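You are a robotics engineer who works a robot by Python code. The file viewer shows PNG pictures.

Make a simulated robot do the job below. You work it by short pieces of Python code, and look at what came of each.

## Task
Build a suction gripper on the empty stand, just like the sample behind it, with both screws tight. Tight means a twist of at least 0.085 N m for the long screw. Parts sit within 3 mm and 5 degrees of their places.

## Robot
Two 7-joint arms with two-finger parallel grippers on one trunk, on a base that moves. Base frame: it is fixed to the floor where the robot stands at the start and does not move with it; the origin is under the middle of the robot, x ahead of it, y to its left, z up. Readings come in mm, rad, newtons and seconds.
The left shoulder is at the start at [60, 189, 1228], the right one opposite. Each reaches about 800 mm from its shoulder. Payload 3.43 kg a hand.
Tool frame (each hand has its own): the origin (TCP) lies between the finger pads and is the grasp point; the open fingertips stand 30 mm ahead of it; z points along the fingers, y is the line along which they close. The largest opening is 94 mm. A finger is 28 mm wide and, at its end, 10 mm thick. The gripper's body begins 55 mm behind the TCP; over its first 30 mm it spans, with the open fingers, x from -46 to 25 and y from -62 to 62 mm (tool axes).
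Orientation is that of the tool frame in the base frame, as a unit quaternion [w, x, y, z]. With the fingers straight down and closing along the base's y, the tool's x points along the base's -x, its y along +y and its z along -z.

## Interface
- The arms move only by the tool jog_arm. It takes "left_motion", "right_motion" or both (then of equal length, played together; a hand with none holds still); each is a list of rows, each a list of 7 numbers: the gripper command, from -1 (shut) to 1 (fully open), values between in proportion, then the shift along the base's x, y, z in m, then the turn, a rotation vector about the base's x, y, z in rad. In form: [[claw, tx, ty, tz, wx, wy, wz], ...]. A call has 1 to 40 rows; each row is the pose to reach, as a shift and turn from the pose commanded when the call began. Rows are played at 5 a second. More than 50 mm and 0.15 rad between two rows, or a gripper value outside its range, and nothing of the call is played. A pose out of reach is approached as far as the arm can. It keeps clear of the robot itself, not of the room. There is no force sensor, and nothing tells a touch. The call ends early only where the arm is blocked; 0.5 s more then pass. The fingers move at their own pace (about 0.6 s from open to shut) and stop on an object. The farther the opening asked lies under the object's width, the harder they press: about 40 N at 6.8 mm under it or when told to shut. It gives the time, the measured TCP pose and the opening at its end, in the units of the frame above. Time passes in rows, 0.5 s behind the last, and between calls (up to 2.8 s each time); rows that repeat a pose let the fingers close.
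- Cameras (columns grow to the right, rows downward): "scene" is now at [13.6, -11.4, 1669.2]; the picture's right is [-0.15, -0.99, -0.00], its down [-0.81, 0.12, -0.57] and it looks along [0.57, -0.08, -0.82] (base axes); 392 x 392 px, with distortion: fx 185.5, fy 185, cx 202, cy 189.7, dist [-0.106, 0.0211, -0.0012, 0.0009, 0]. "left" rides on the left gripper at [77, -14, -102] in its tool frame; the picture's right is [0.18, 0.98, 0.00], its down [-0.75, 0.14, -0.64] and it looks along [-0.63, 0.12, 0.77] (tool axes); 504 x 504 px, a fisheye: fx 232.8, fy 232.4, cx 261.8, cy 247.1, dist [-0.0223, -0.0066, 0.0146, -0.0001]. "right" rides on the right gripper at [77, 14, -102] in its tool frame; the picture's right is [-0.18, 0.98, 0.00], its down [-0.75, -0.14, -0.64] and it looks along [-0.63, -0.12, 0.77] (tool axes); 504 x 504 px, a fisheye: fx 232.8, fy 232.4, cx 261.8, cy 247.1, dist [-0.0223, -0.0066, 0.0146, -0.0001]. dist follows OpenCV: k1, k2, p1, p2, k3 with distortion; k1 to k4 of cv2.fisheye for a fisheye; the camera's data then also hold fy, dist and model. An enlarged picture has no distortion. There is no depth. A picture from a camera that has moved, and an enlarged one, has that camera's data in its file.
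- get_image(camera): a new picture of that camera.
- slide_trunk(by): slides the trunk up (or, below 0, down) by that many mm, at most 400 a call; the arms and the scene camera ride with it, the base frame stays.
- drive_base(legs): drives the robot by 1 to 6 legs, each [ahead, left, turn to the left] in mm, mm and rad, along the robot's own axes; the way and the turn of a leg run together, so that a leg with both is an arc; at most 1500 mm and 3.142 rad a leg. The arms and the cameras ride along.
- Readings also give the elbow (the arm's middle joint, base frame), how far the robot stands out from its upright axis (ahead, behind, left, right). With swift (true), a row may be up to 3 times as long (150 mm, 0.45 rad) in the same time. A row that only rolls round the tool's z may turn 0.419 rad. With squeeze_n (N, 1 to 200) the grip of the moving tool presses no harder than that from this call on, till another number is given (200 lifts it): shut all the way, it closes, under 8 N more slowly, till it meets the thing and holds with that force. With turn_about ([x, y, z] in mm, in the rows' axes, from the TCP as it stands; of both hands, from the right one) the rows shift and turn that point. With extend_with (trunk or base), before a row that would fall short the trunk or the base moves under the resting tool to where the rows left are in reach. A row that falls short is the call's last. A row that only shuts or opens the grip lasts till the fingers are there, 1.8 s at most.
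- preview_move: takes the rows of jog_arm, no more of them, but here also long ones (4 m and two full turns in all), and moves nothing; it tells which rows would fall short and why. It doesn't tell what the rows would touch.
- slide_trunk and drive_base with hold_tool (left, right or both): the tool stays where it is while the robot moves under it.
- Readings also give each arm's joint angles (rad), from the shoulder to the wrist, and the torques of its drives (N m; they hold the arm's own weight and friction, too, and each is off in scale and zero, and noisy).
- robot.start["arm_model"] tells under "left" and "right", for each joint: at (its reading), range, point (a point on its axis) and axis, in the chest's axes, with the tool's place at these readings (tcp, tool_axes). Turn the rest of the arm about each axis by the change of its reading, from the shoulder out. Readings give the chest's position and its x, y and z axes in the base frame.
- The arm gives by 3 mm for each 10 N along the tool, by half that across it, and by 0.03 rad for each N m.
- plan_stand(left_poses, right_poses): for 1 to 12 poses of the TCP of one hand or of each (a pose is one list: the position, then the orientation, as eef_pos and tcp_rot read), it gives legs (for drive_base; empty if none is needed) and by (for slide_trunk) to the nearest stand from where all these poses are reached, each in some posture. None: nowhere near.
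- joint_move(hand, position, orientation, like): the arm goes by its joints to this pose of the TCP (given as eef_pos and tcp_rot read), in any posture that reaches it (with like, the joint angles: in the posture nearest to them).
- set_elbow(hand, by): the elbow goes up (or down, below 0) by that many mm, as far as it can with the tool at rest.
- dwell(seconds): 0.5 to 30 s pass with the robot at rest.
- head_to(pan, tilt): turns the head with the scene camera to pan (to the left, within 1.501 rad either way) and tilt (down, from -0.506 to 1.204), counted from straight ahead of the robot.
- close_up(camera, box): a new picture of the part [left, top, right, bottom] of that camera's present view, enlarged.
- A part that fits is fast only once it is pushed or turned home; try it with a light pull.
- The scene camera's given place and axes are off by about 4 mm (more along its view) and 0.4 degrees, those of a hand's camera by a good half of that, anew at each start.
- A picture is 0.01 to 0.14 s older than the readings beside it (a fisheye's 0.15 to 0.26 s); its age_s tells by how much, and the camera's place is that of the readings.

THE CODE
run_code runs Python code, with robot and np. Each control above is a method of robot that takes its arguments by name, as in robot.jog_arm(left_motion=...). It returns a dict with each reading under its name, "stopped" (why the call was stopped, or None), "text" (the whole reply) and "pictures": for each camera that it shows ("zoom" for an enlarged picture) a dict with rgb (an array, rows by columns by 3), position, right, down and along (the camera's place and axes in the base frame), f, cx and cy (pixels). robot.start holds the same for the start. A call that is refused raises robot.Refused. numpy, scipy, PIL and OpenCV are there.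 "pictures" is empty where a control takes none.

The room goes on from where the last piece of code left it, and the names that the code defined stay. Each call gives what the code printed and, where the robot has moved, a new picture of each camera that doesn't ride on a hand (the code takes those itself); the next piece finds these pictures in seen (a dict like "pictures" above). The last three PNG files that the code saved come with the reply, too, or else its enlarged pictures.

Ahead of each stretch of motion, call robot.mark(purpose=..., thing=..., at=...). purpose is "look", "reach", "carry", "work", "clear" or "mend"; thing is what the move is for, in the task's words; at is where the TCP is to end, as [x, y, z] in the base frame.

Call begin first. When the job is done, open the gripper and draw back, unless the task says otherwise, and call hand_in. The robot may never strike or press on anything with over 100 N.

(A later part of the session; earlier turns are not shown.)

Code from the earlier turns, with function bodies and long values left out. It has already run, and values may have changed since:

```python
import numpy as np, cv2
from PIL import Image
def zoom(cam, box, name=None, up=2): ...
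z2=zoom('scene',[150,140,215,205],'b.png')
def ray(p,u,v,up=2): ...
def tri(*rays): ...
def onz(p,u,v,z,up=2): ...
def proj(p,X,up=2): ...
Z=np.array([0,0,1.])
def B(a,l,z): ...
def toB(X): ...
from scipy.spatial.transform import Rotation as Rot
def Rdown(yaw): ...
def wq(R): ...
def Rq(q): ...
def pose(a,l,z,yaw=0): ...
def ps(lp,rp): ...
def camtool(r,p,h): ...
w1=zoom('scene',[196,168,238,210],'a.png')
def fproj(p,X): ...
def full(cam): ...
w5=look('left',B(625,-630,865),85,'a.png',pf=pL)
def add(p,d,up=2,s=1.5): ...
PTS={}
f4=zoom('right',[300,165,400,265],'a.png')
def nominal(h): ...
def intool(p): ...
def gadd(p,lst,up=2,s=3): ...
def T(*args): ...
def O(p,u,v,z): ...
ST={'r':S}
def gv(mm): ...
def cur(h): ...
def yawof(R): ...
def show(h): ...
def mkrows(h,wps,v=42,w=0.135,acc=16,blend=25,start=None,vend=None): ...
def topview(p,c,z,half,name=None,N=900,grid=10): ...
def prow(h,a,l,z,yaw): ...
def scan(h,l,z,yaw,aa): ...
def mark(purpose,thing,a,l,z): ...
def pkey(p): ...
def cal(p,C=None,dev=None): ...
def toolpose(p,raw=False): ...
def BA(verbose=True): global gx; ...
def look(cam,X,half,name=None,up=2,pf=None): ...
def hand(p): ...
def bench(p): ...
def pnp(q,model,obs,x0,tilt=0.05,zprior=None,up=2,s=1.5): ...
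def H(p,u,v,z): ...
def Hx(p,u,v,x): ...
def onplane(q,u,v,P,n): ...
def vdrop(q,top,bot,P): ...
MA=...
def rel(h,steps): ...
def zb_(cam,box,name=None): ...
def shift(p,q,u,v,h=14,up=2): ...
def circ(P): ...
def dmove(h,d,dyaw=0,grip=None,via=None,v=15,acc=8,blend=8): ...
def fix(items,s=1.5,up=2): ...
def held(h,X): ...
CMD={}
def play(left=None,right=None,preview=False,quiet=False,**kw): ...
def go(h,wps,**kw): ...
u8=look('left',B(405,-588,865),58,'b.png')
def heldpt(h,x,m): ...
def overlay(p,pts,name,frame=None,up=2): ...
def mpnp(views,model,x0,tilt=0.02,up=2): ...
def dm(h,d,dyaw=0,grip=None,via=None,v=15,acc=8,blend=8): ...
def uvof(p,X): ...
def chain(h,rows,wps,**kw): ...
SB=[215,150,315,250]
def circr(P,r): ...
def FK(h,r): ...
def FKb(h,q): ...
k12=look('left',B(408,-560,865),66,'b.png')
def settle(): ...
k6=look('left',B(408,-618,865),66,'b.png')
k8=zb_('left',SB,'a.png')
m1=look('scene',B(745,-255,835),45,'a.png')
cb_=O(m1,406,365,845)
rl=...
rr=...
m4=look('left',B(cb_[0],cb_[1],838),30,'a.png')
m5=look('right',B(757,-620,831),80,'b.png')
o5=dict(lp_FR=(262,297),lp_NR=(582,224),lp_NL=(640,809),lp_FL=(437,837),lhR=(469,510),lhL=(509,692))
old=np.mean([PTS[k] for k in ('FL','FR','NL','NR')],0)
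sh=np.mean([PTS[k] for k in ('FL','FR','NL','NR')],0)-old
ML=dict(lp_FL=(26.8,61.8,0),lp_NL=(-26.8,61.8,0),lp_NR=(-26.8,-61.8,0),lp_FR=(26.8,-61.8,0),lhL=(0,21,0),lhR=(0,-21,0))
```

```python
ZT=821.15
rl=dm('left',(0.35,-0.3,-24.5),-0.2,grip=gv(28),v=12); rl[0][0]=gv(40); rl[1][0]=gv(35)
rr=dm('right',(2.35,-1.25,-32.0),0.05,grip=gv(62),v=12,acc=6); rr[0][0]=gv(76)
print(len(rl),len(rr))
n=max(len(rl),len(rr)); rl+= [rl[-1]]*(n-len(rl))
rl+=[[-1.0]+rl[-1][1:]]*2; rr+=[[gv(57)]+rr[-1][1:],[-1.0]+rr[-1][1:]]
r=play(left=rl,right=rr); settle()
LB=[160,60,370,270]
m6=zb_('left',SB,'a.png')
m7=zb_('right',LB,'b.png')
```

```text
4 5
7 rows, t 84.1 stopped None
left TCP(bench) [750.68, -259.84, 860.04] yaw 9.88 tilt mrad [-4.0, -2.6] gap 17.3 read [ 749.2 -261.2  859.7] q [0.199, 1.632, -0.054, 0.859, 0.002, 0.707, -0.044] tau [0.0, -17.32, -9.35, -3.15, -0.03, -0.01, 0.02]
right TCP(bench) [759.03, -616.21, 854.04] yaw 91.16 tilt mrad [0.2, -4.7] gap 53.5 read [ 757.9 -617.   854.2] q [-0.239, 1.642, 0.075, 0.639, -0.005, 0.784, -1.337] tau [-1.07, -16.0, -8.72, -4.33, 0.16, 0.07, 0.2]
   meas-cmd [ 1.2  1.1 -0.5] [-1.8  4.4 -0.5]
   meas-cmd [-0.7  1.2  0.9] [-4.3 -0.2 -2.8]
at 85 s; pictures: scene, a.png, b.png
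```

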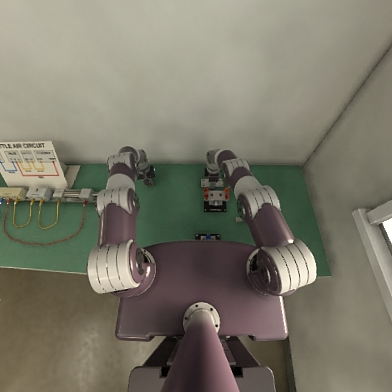

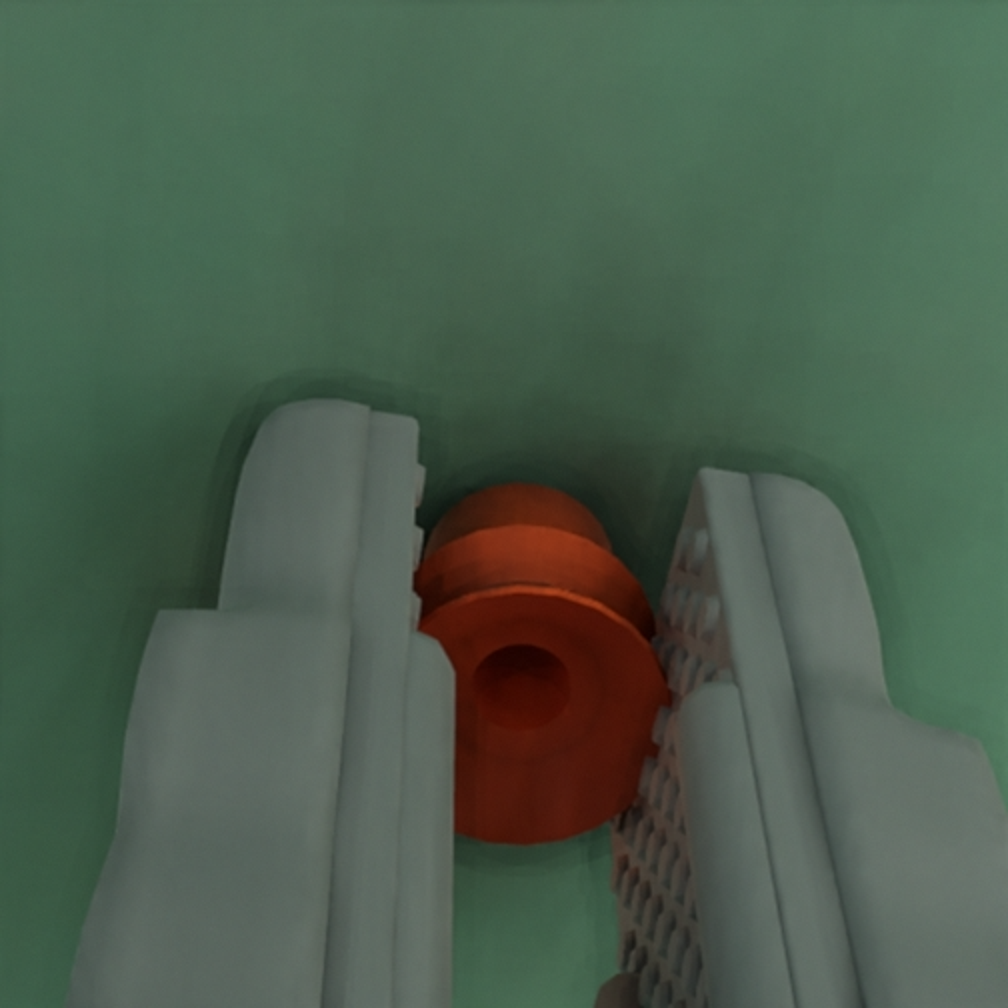

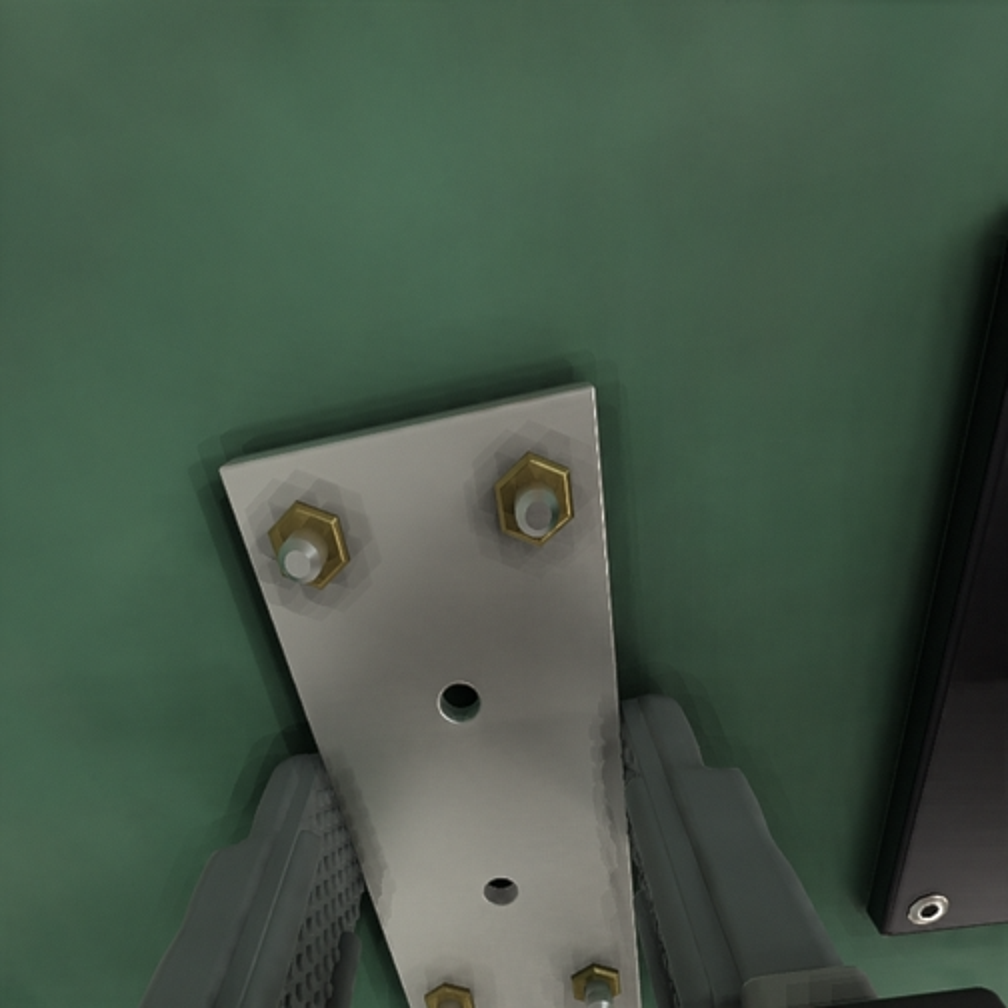

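```python
o7=dict(lp_FR=(220,468),lp_NR=(595,387),lhR=(459,702),lhL=(501,891))
xl=pnp(hand(m7),ML,o7,(0,0,-24,-90),tilt=0.004)
r=play(left=rel('left',[(-1,0,0,3),(-1,0,0,8)]),right=rel('right',[(-1,0,0,2.5),(-1,0,0,7)])); 
ST['r']=robot.dwell(seconds=1.5); print(ST['r']['left_finger_gap'],ST['r']['right_finger_gap'])
m8=zb_('left',SB,'a.png')
m9=zb_('right',LB,'b.png')
print([shift(m7,m9,*uv) for uv in o7.values()]); print(shift(m6,m8,520,660,h=40))
```

```text
pos [-0.46, 0.07, -24.26] rx,ry,yaw deg [0.01, -0.03, -90.13] sd [0.13, 0.17, 0.42] [0.23, 0.21, 0.18] rms px 0.5
2 rows, t 85.6 stopped None
left TCP(bench) [750.91, -258.96, 868.6] yaw 9.93 tilt mrad [-6.0, -2.3] gap 17.3 read [ 750.5 -261.3  868.5] q [0.201, 1.597, -0.047, 0.89, 0.002, 0.703, -0.045] tau [-0.22, -18.1, -9.88, -3.22, -0.01, 0.07, 0.07]
right TCP(bench) [760.01, -615.29, 859.81] yaw 91.08 tilt mrad [0.3, -2.5] gap 53.5 read [ 758.3 -616.3  859.9] q [-0.239, 1.607, 0.089, 0.667, -0.003, 0.777, -1.337] tau [-0.76, -17.64, -9.06, -4.54, 0.09, -0.16, 0.08]
   meas-cmd [1.1 1.7 0.2] [-1.   5.3  0.5]
   meas-cmd [ 0.4  1.8 -0.6] [-1.  -0.3 -3.5]
17.3 53.5
[[-0.08, -0.22, 0.99], [-0.02, -0.37, 0.99], [0.2, -0.21, 0.98], [0.1, 0.03, 1.0]]
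[-0.13, -0.11, 0.99]
at 87 s; pictures: scene, a.png, b.png
```

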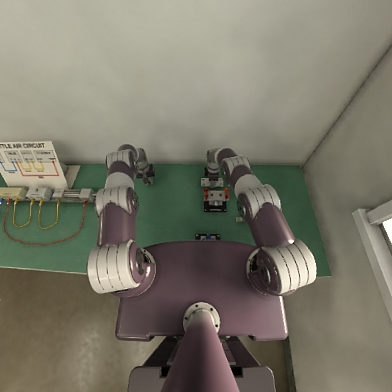

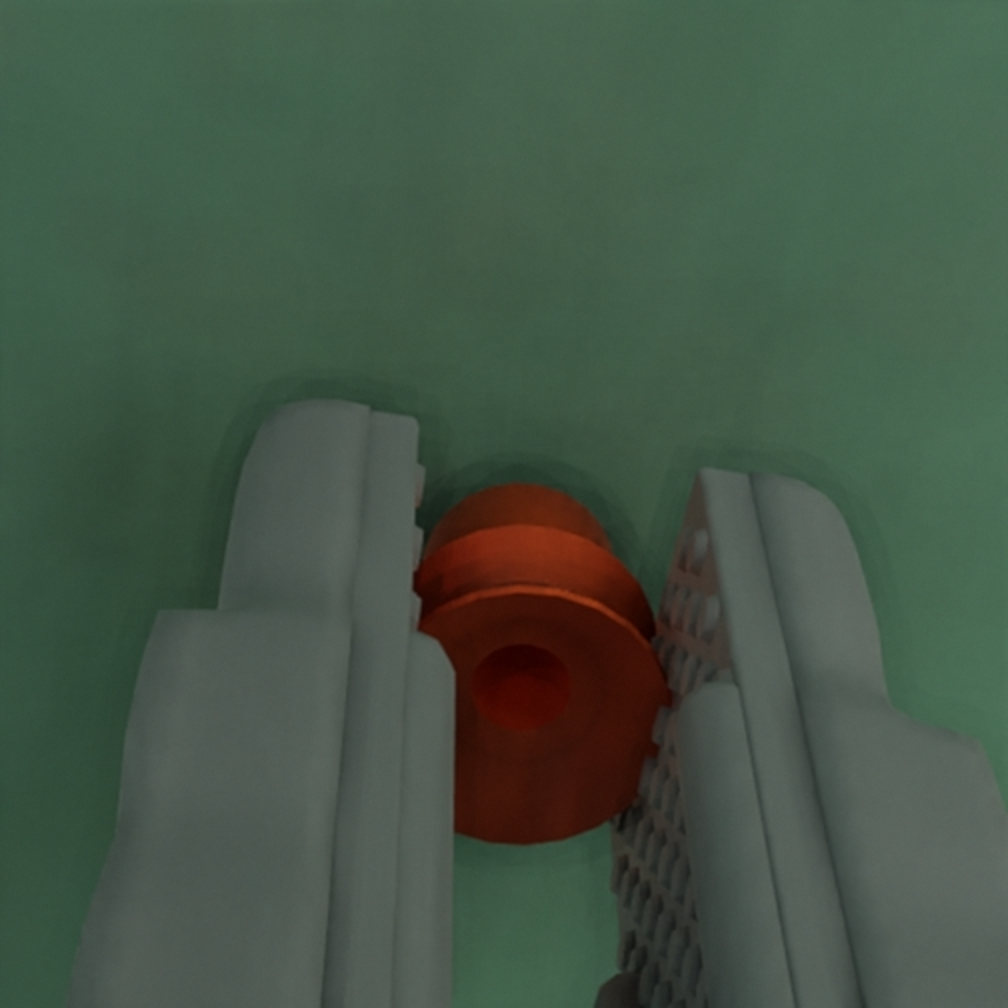

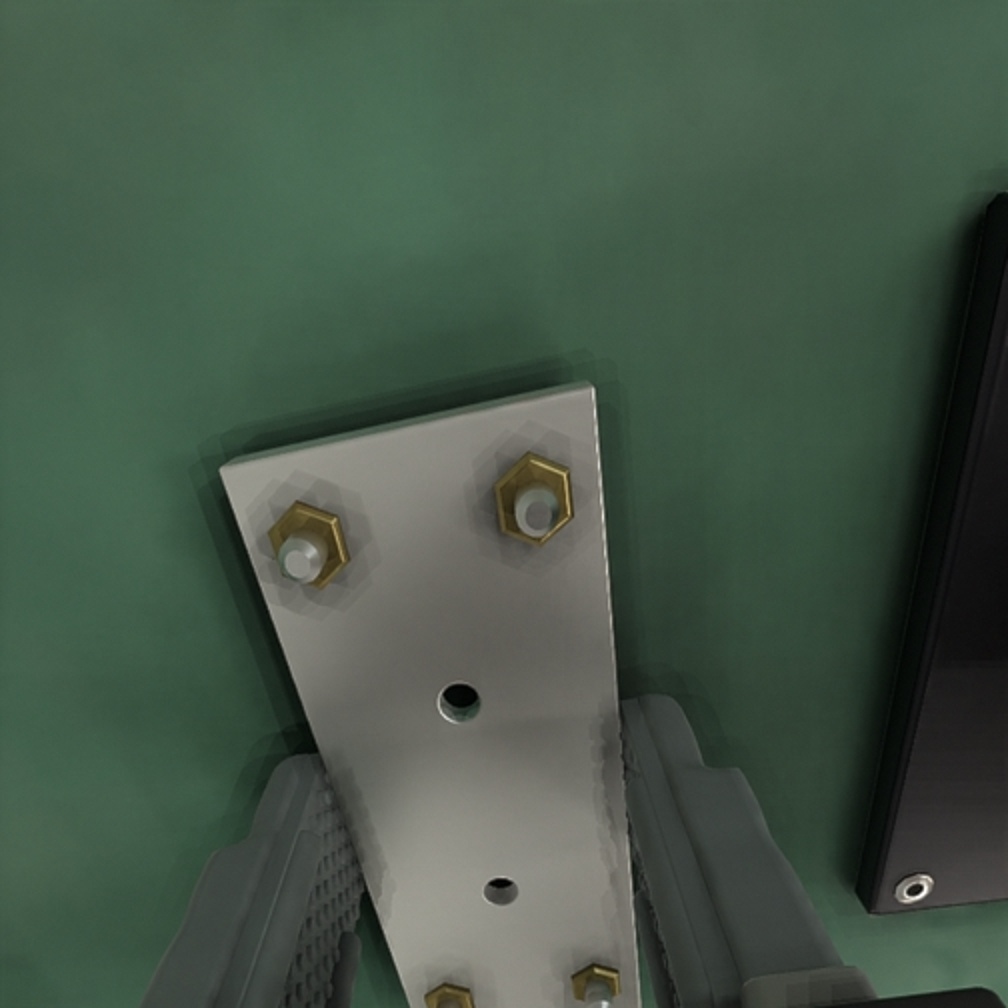

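```python
mark('carry','long plate',408.7,-588.5,944)
rr=go('right',[((757,-615,995),91,None,22),((520,-595,995),90.3,None,32),((447,-588.5,962),90,None,15)],blend=35,acc=9)
rl=go('left',[((740,-265,915),5,None,20),((528,-410,900),-55,None,30)],blend=30,acc=10)
play(left=rl,right=rr,preview=True)
r=play(left=rl,right=rr); settle()
m10=zb_('right',LB,'a.png'); print([shift(m7,m10,*uv) for uv in o7.values()])
m11=look('right',B(412,-600,870),75,'b.png')
m12=look('left',B(420,-588,895),60,'c.png')
```

```text
22 rows; every row is in reach
22 rows, t 91.9 stopped None
left TCP(bench) [526.91, -409.77, 900.75] yaw -55.24 tilt mrad [-2.3, 0.3] gap 17.3 read [ 526.9 -411.1  900.9] q [-0.155, 0.969, 0.424, 1.897, 0.005, -0.148, -0.829] tau [-0.05, -12.75, -5.47, 0.89, -0.02, -0.05, 0.0]
right TCP(bench) [445.95, -588.09, 963.18] yaw 90.19 tilt mrad [-1.5, 1.3] gap 53.5 read [ 446.2 -588.4  961.9] q [-0.663, 0.48, 0.848, 1.874, -0.033, -0.063, -0.867] tau [-0.63, -9.49, -5.94, -0.15, -0.02, -0.15, 0.15]
   meas-cmd [-1.1  0.2  0.8] [ 0.3  2.3 -4.2]
   meas-cmd [-1.   0.4  1.2] [1.3 1.5 3.4]
[[-0.07, -0.68, 0.96], [-0.36, -2.98, 0.88], [0.05, -0.68, 0.89], [-0.08, 0.84, 0.74]]
at 92 s; pictures: scene, a.png, b.png, c.png
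```

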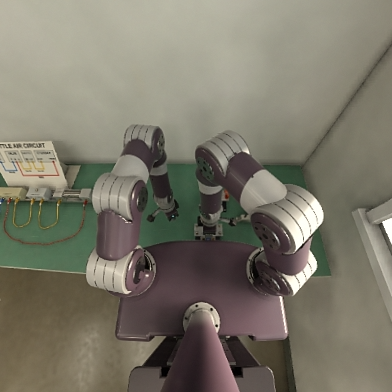

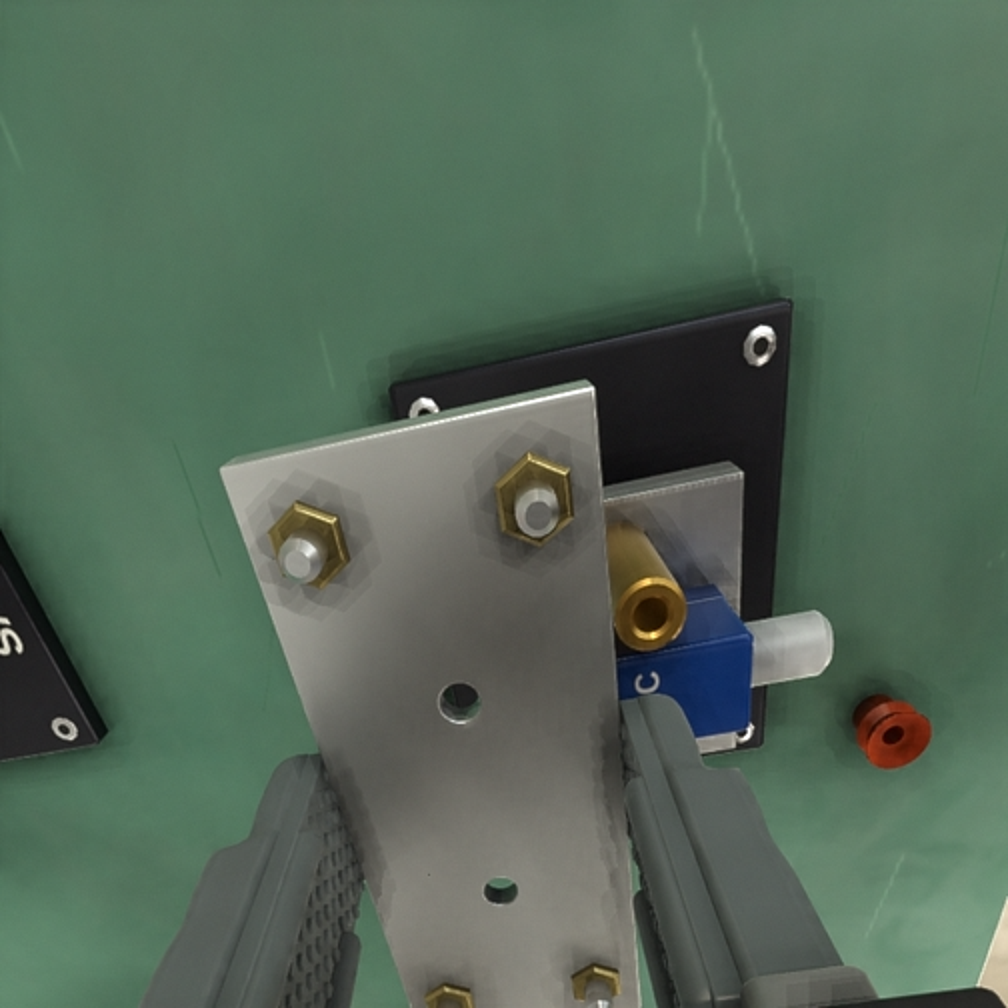

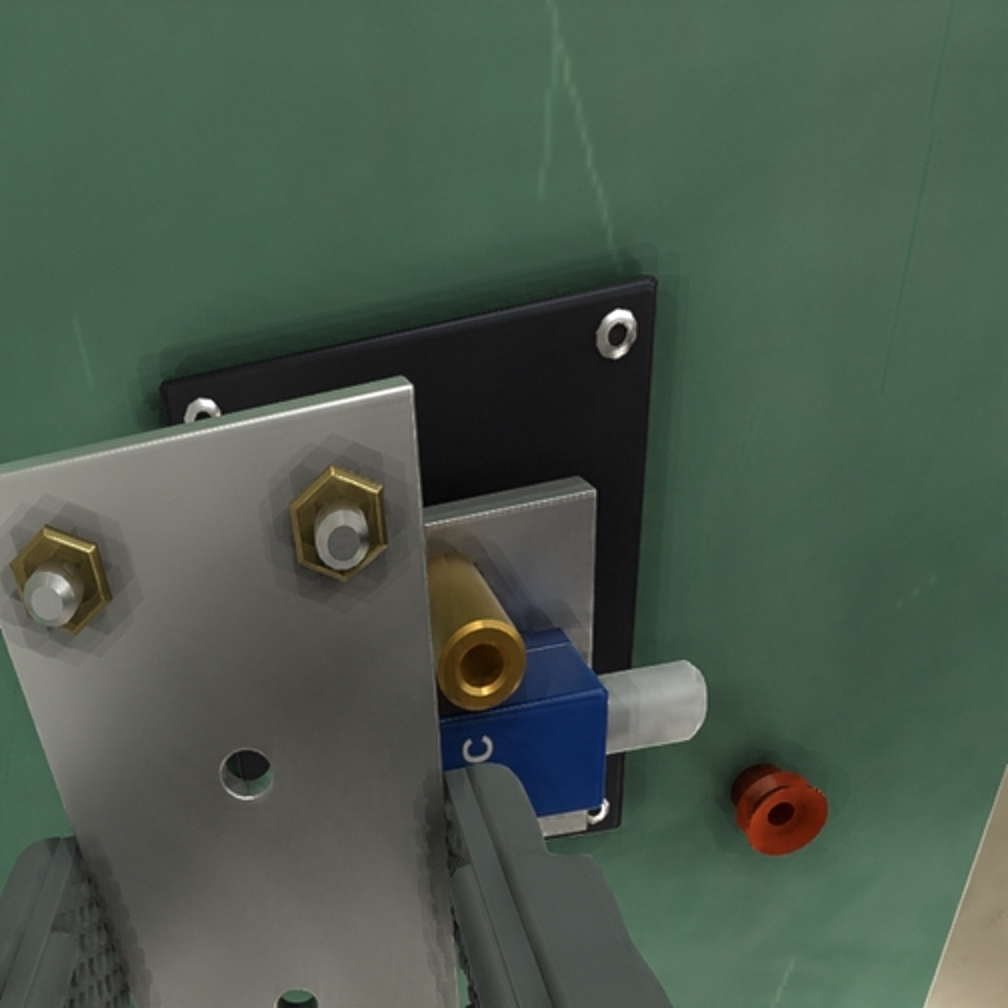

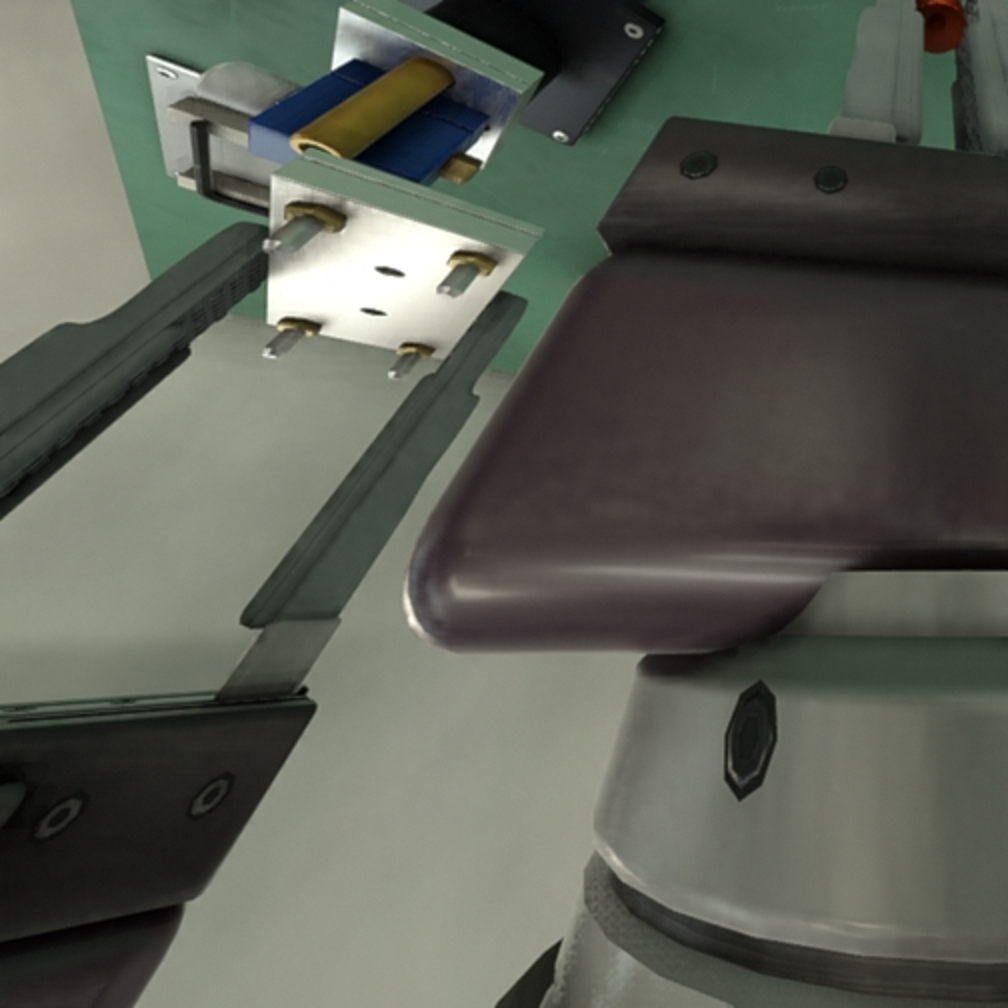

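```python
_cal0=cal
def cal(p,C=None,dev=None):
    q=_cal0(p,C,dev)
    if 'Rv' in p:
        M=np.array([q['right'],q['down'],q['along']]).T@p['Rv']; q['right'],q['down'],q['along']=M.T
    return q
def vlook(cam,Xb,half,name=None,nt=2,N=504,upv=None):
    """upright view centred on bench point Xb, stitched from enlarged tiles; picks are read at 2x"""
    pf=full(cam); q=cal(pf); X=B(*Xb); al=X-q['position']; d=np.linalg.norm(al); al/=d
    upv=Z if upv is None else B(*upv)
    rt=np.cross(al,upv); rt/=np.linalg.norm(rt); dn=np.cross(al,rt); f=N/2/half*d
    Mq=np.array([q['right'],q['down'],q['along']]).T; Rv=Mq.T@np.array([rt,dn,al]).T
    jj,ii=np.meshgrid(np.arange(2*N),np.arange(2*N)); c=(N-1)/2
    D=np.stack([((jj+.5)/2-.5-c)/f,((ii+.5)/2-.5-c)/f,np.ones(jj.shape)],-1)@Rv.T
    idc=dict(position=np.zeros(3),right=np.array([1,0,0.]),down=np.array([0,1,0.]),along=np.array([0,0,1.]))
    def uvs(p): return fproj({**p,**idc},D.reshape(-1,3)).reshape(2*N,2*N,2).astype(np.float32)
    U=uvs(pf); out=cv2.remap(pf['rgb'],U[...,0],U[...,1],cv2.INTER_CUBIC); n=pf['rgb'].shape[0]; st=2*N//nt
    for i in range(nt):
        for j in range(nt):
            sl=(slice(i*st,(i+1)*st),slice(j*st,(j+1)*st)); u=U[sl].reshape(-1,2)
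            box=np.clip([np.floor(u[:,0].min())-1,np.floor(u[:,1].min())-1,np.ceil(u[:,0].max())+1,np.ceil(u[:,1].max())+1],0,n)
            try: z=zoom(cam,[float(b) for b in box])
            except Exception as e: continue
            V=fproj({**z,**idc},D[sl].reshape(-1,3)).reshape(st,st,2).astype(np.float32); m=(V.min(-1)>1)&(V.max(-1)<z['rgb'].shape[0]-2)
            t=cv2.remap(z['rgb'],V[...,0],V[...,1],cv2.INTER_CUBIC); out[sl][m]=t[m]
    if name: Image.fromarray(out).save(name)
    return dict(cam=cam,position=pf['position'],right=pf['right'],down=pf['down'],along=pf['along'],Rv=Rv,f=f,cx=c,cy=c,rgb=cv2.resize(out,(N,N),interpolation=cv2.INTER_AREA),big=out)
n1=vlook('left',(425,-580,890),62,'a.png',nt=3)
n2=vlook('right',(415,-612,905),35,'b.png',upv=(0,1,0))
n3=vlook('left',(628,-628,900),70,'c.png',nt=2)
```

```text
at 92 s; pictures: a.png, b.png, c.png
```

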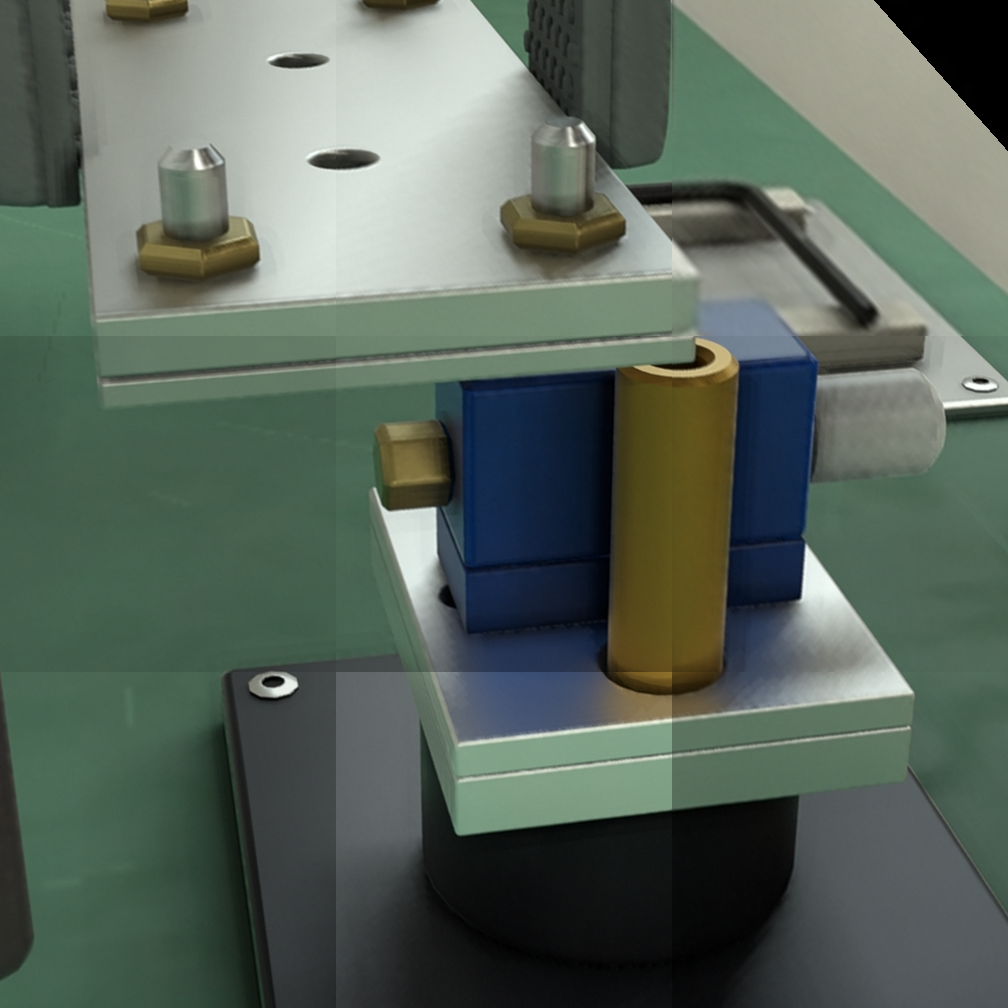

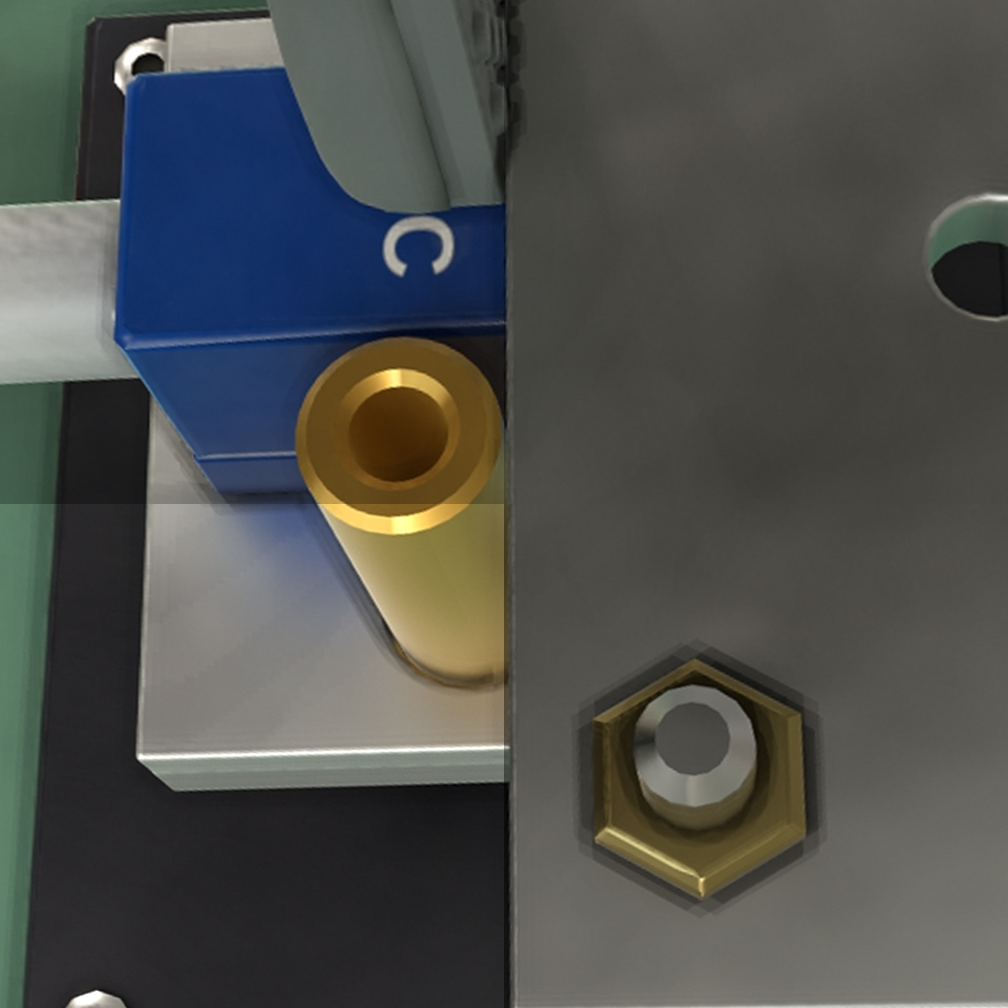

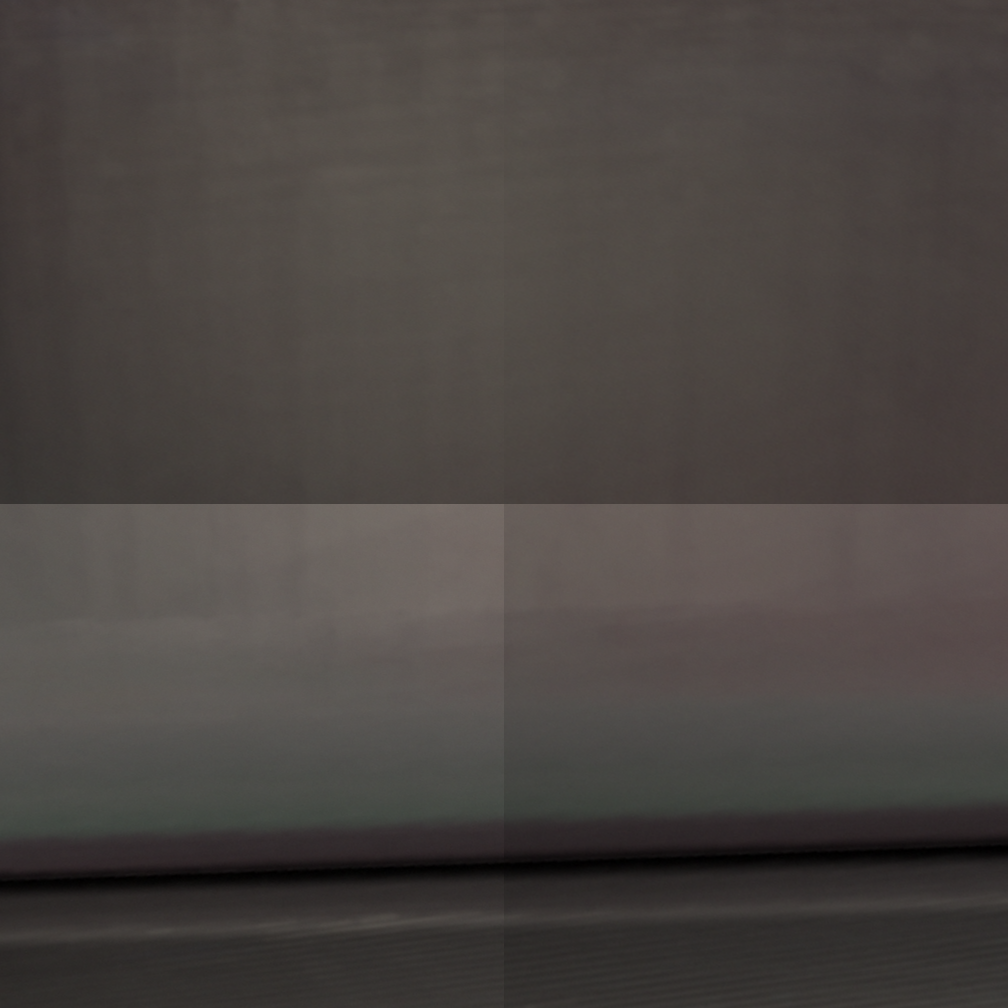

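```python
def setA(c,yaw):
    for k,m in MA.items(): PTS['A'+k]=B(*(np.array(c)+Rot.from_rotvec([0,0,np.radians(yaw)]).apply(m)))
setA((408.8,-588.4,873.1),0.39)
fix([(n1,dict(FR=(273,684),Aa1=(459,742),Aa2=(914,693),Aa4=(372,488)))],s=2)
fix([(m10,dict(NR=(760,345),FR=(424,411))),(m11,dict(NR=(616,333),Aa3=(596,490))),(n2,dict(Aa3=(137,756),NL=(147,66)))],s=2)
for z in (911.5,912.5): print(z,'spacer R',O(n2,398,425,z),circ([O(n2,u,v,z) for u,v in [(307,428),(488,428),(398,338),(398,516)]]),'L',circ([O(n1,u,v,z-0.9) for u,v in [(616,372),(739,368),(677,391),(640,386),(715,385)]]))
print('L foot',circr([O(n1,u,v,873.1) for u,v in [(609,672),(630,688),(667,694),(705,686),(724,668)]],7))
ML['nFL']=(17,50,11);ML['nNL']=(-17,50,11);ML['nNR']=(-17,-50,11);ML['nFR']=(17,-50,11)
xp=mpnp([(bench(m10),dict(lp_FR=(220,467),lp_NR=(595,387),lhR=(459,701),lhL=(501,891)),1.5),(bench(n1),dict(lp_FL=(96,316),lp_NL=(699,276),lhL=(343,158),lhR=(298,60)),2)],ML,(446,-588,938))
print('thick',vdrop(bench(n1),(96,316),(104,406),xp[:3]+ML['lp_FL']),vdrop(bench(n1),(96,316),(101,377),xp[:3]+ML['lp_FL']))
print('adapter',vdrop(bench(n1),(459,742),(458,835),toB(PTS['Aa1'])),vdrop(bench(n1),(459,742),(459,777),toB(PTS['Aa1'])))
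for z in (10,11,12): print(z,[np.round(O(p,u,v,xp[2]+z)-xp[:3],1).tolist() for p,u,v in [(n1,193,147),(n1,564,120),(m10,538,514),(m10,299,566)]])
```

```text
fix [0.83, -0.18, -0.03, -0.31, -0.11, 0.08] sd [0.28, 0.51, 0.38] res px [2.3, -2.5, -1.5, 1.5, -0.6, -0.9, -0.3, 1.3]
fix [-0.41, 0.01, -1.14, -0.28, 0.06, 0.6] sd [0.27, 0.23, 0.47] res px [1.1, 0.4, 0.5, 5.1, 2.1, 0.9, -0.4, 0.5, 1.2, 0.8, -0.7, 2.9]
911.5 spacer R [ 408.3 -608.6  911.5] [408.21, -608.68, 6.25, 0.11] L [407.19, -571.45, 7.29, 0.16]
912.5 spacer R [ 408.4 -609.   912.5] [408.36, -609.05, 6.21, 0.11] L [407.87, -569.15, 7.21, 0.16]
L foot [408.37, -566.88, 0.17]
pos [445.26, -589.01, 938.52] rx,ry,yaw deg [0.08, -0.12, 0.04] sd [0.08, 0.11, 0.14] [0.17, 0.27, 0.09] res [-1.8, 0.1, 0.4, -1.1, 0.6, 1.5, -0.5, 0.9, -0.2, 0.0, -0.8, -0.6, 1.0, 1.2, 1.7, 0.7]
thick (np.float64(8.440327191115216), [0.02, 0.02]) (np.float64(5.678668637783744), [0.03, 0.03])
adapter (np.float64(12.954804348567109), [0.12, 0.12]) (np.float64(4.803160614758781), [0.02, 0.02])
10 [[16.8, 46.5, 10.0], [-18.2, 44.6, 10.0], [-16.8, -50.0, 10.0], [17.1, -49.4, 10.0]]
11 [[17.0, 49.9, 11.0], [-17.5, 48.0, 11.0], [-16.8, -50.2, 11.0], [16.8, -49.6, 11.0]]
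12 [[17.1, 53.3, 12.0], [-16.7, 51.4, 12.0], [-16.8, -50.5, 12.0], [16.6, -49.9, 12.0]]
at 92 s; pictures: none, as the robot has not moved
```

```python
r=play(right=dm('right',(-36.8,0.7,-14.6),0,via=[(-35,0.7,-8)],v=13)); settle()
n1=vlook('left',(410,-575,895),56,'a.png',nt=3)
m10=zb_('right',LB,'b.png')
```

```text
5 rows, t 93.9 stopped None
right TCP(bench) [408.9, -587.4, 948.92] yaw 90.32 tilt mrad [-2.9, 0.8] gap 53.5 read [ 408.1 -589.2  947.7] q [-0.766, 0.499, 0.911, 1.901, -0.01, -0.168, -0.784] tau [-0.99, -9.35, -5.25, -0.19, -0.03, -0.13, 0.11]
   meas-cmd [-1.   0.3  1.2] [0.5 2.5 4.8]
at 94 s; pictures: scene, a.png, b.png
```

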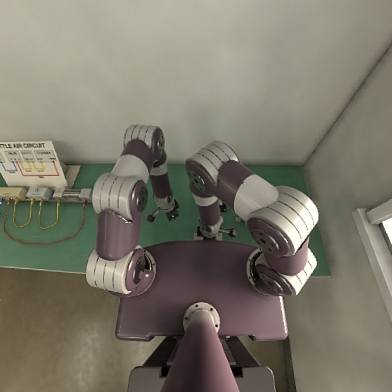

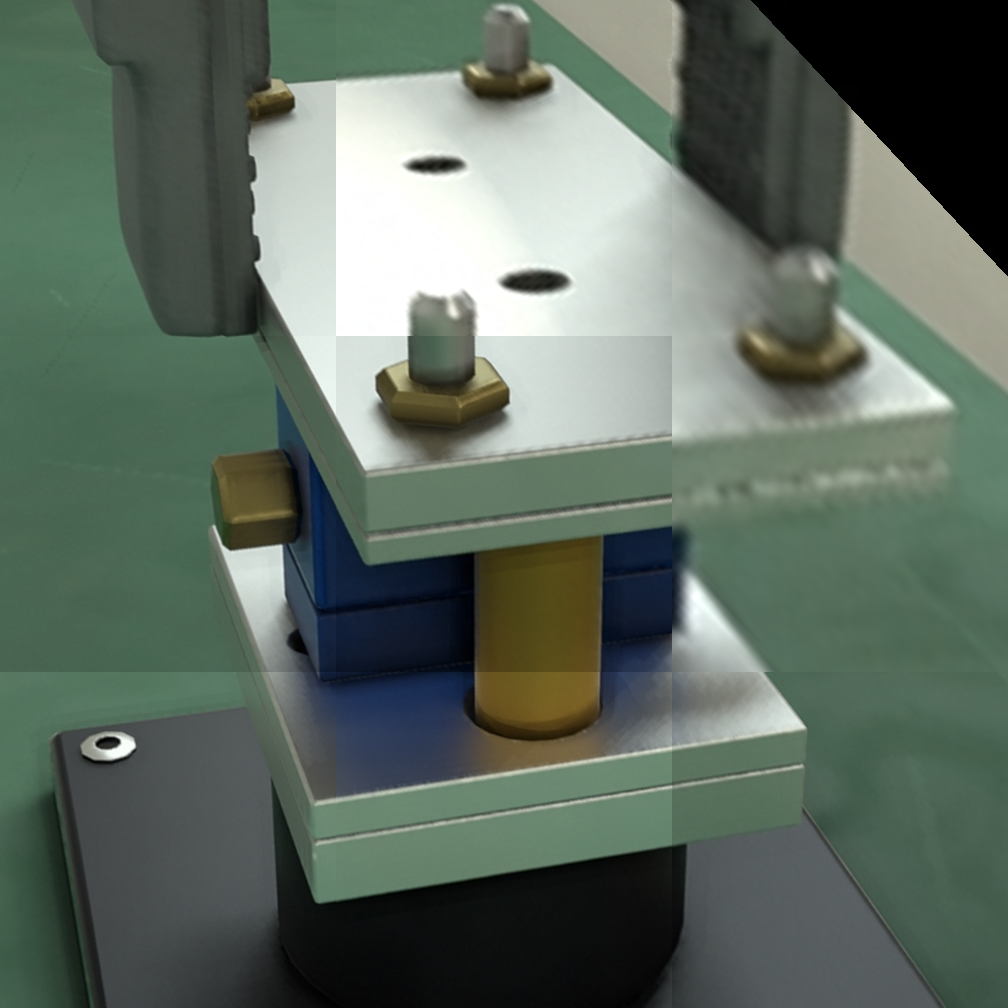

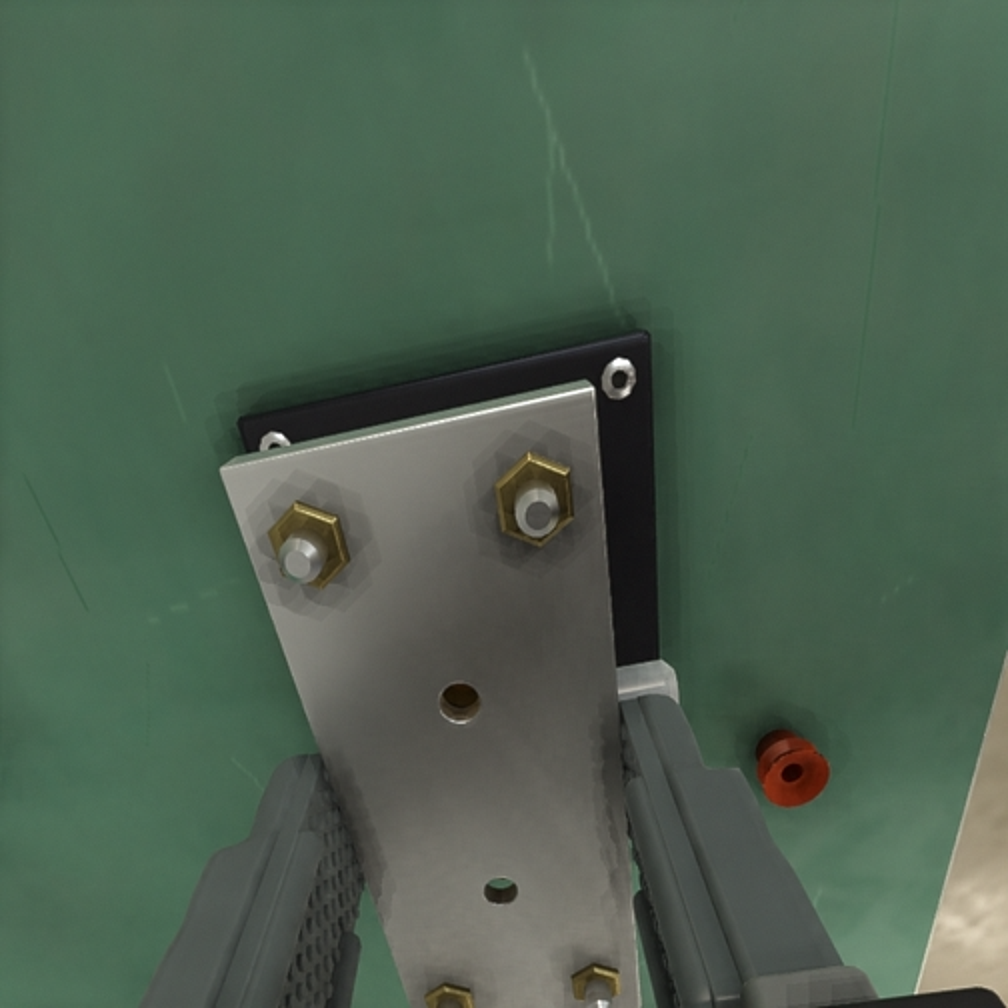

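```python
fix([(n1,dict(FR=(108,745),Aa1=(313,800),Aa2=(806,729),Aa4=(212,526)))],s=2)
fix([(m10,dict(NR=(619,378),FR=(274,445)))],s=1.5)
xp=mpnp([(bench(m10),dict(lp_FR=(220,467),lp_NR=(595,387),lhR=(459,701),lhL=(501,891)),1.5),(bench(n1),dict(lp_FL=(365,474),lp_NR=(552,65),lhL=(535,281),lhR=(435,164)),2)],ML,(409,-588,924))
print('L foot',circr([O(n1,u,v,873.1) for u,v in [(476,715),(497,733),(538,740),(578,731),(599,712)]],7))
n2=vlook('right',(408.5,-609,920),9,'a.png',nt=1,upv=(0,1,0))
```

```text
fix [0.71, -0.09, -0.07, -0.35, -0.01, 0.32] sd [0.28, 0.49, 0.37] res px [1.9, -2.5, 0.2, 2.6, -0.7, -1.8, -1.8, 1.2]
fix [-1.3, 0.86, -0.04, 0.39, 0.55, 0.56] sd [0.3, 0.29, 0.62] res px [-0.3, -1.9, 1.5, 3.0]
pos [409.05, -587.42, 923.9] rx,ry,yaw deg [0.23, 0.46, 0.17] sd [0.08, 0.1, 0.11] [0.24, 0.57, 0.09] res [-0.1, 0.4, -0.4, -0.5, 0.8, 0.6, -0.3, -0.5, -0.2, -0.3, 0.4, -0.6, -0.1, 0.2, 0.2, 0.6]
L foot [408.37, -566.87, 0.09]
at 94 s; pictures: a.png
```

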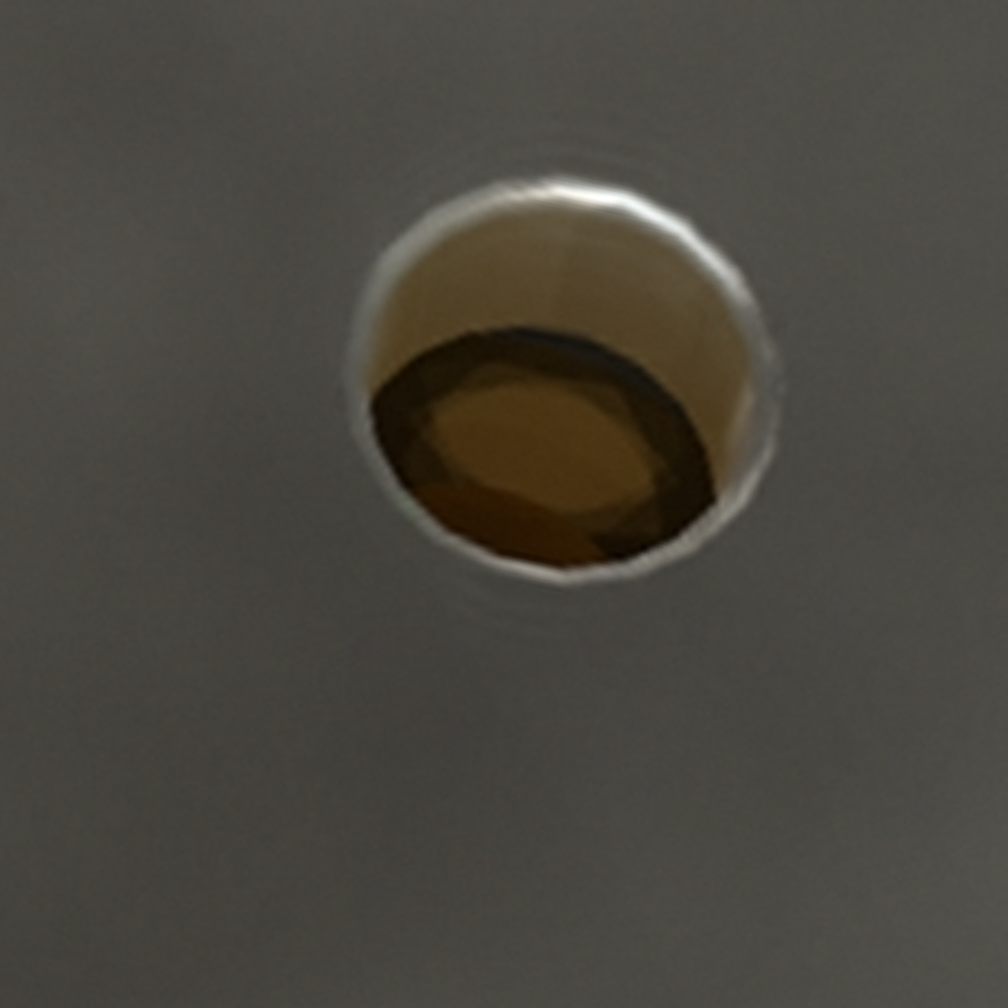

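```python
da,dl=-0.6,-0.8
r=play(right=rel('right',[(-1,da,dl,-0.8,-0.1),(-1,da,dl,-2.5,-0.1),(-1,da,dl,-4.3,-0.1),(-1,da,dl,-6.0,-0.1)])); settle()
n1=vlook('left',(410,-575,895),56,'a.png',nt=3)
m10=zb_('right',LB,'b.png')
n2=vlook('right',(408.5,-609,917),9,'c.png',nt=1,upv=(0,1,0))
```

```text
4 rows, t 95.5 stopped None
right TCP(bench) [408.09, -587.31, 943.74] yaw 90.22 tilt mrad [-2.9, 1.0] gap 53.5 read [ 409.4 -588.5  943. ] q [-0.766, 0.515, 0.918, 1.888, -0.007, -0.18, -0.791] tau [-1.43, -7.79, -4.33, -0.12, 0.09, -0.05, 0.07]
   meas-cmd [-1.   1.1  1.7] [0.6 1.9 3.6]
at 96 s; pictures: scene, a.png, b.png, c.png
```

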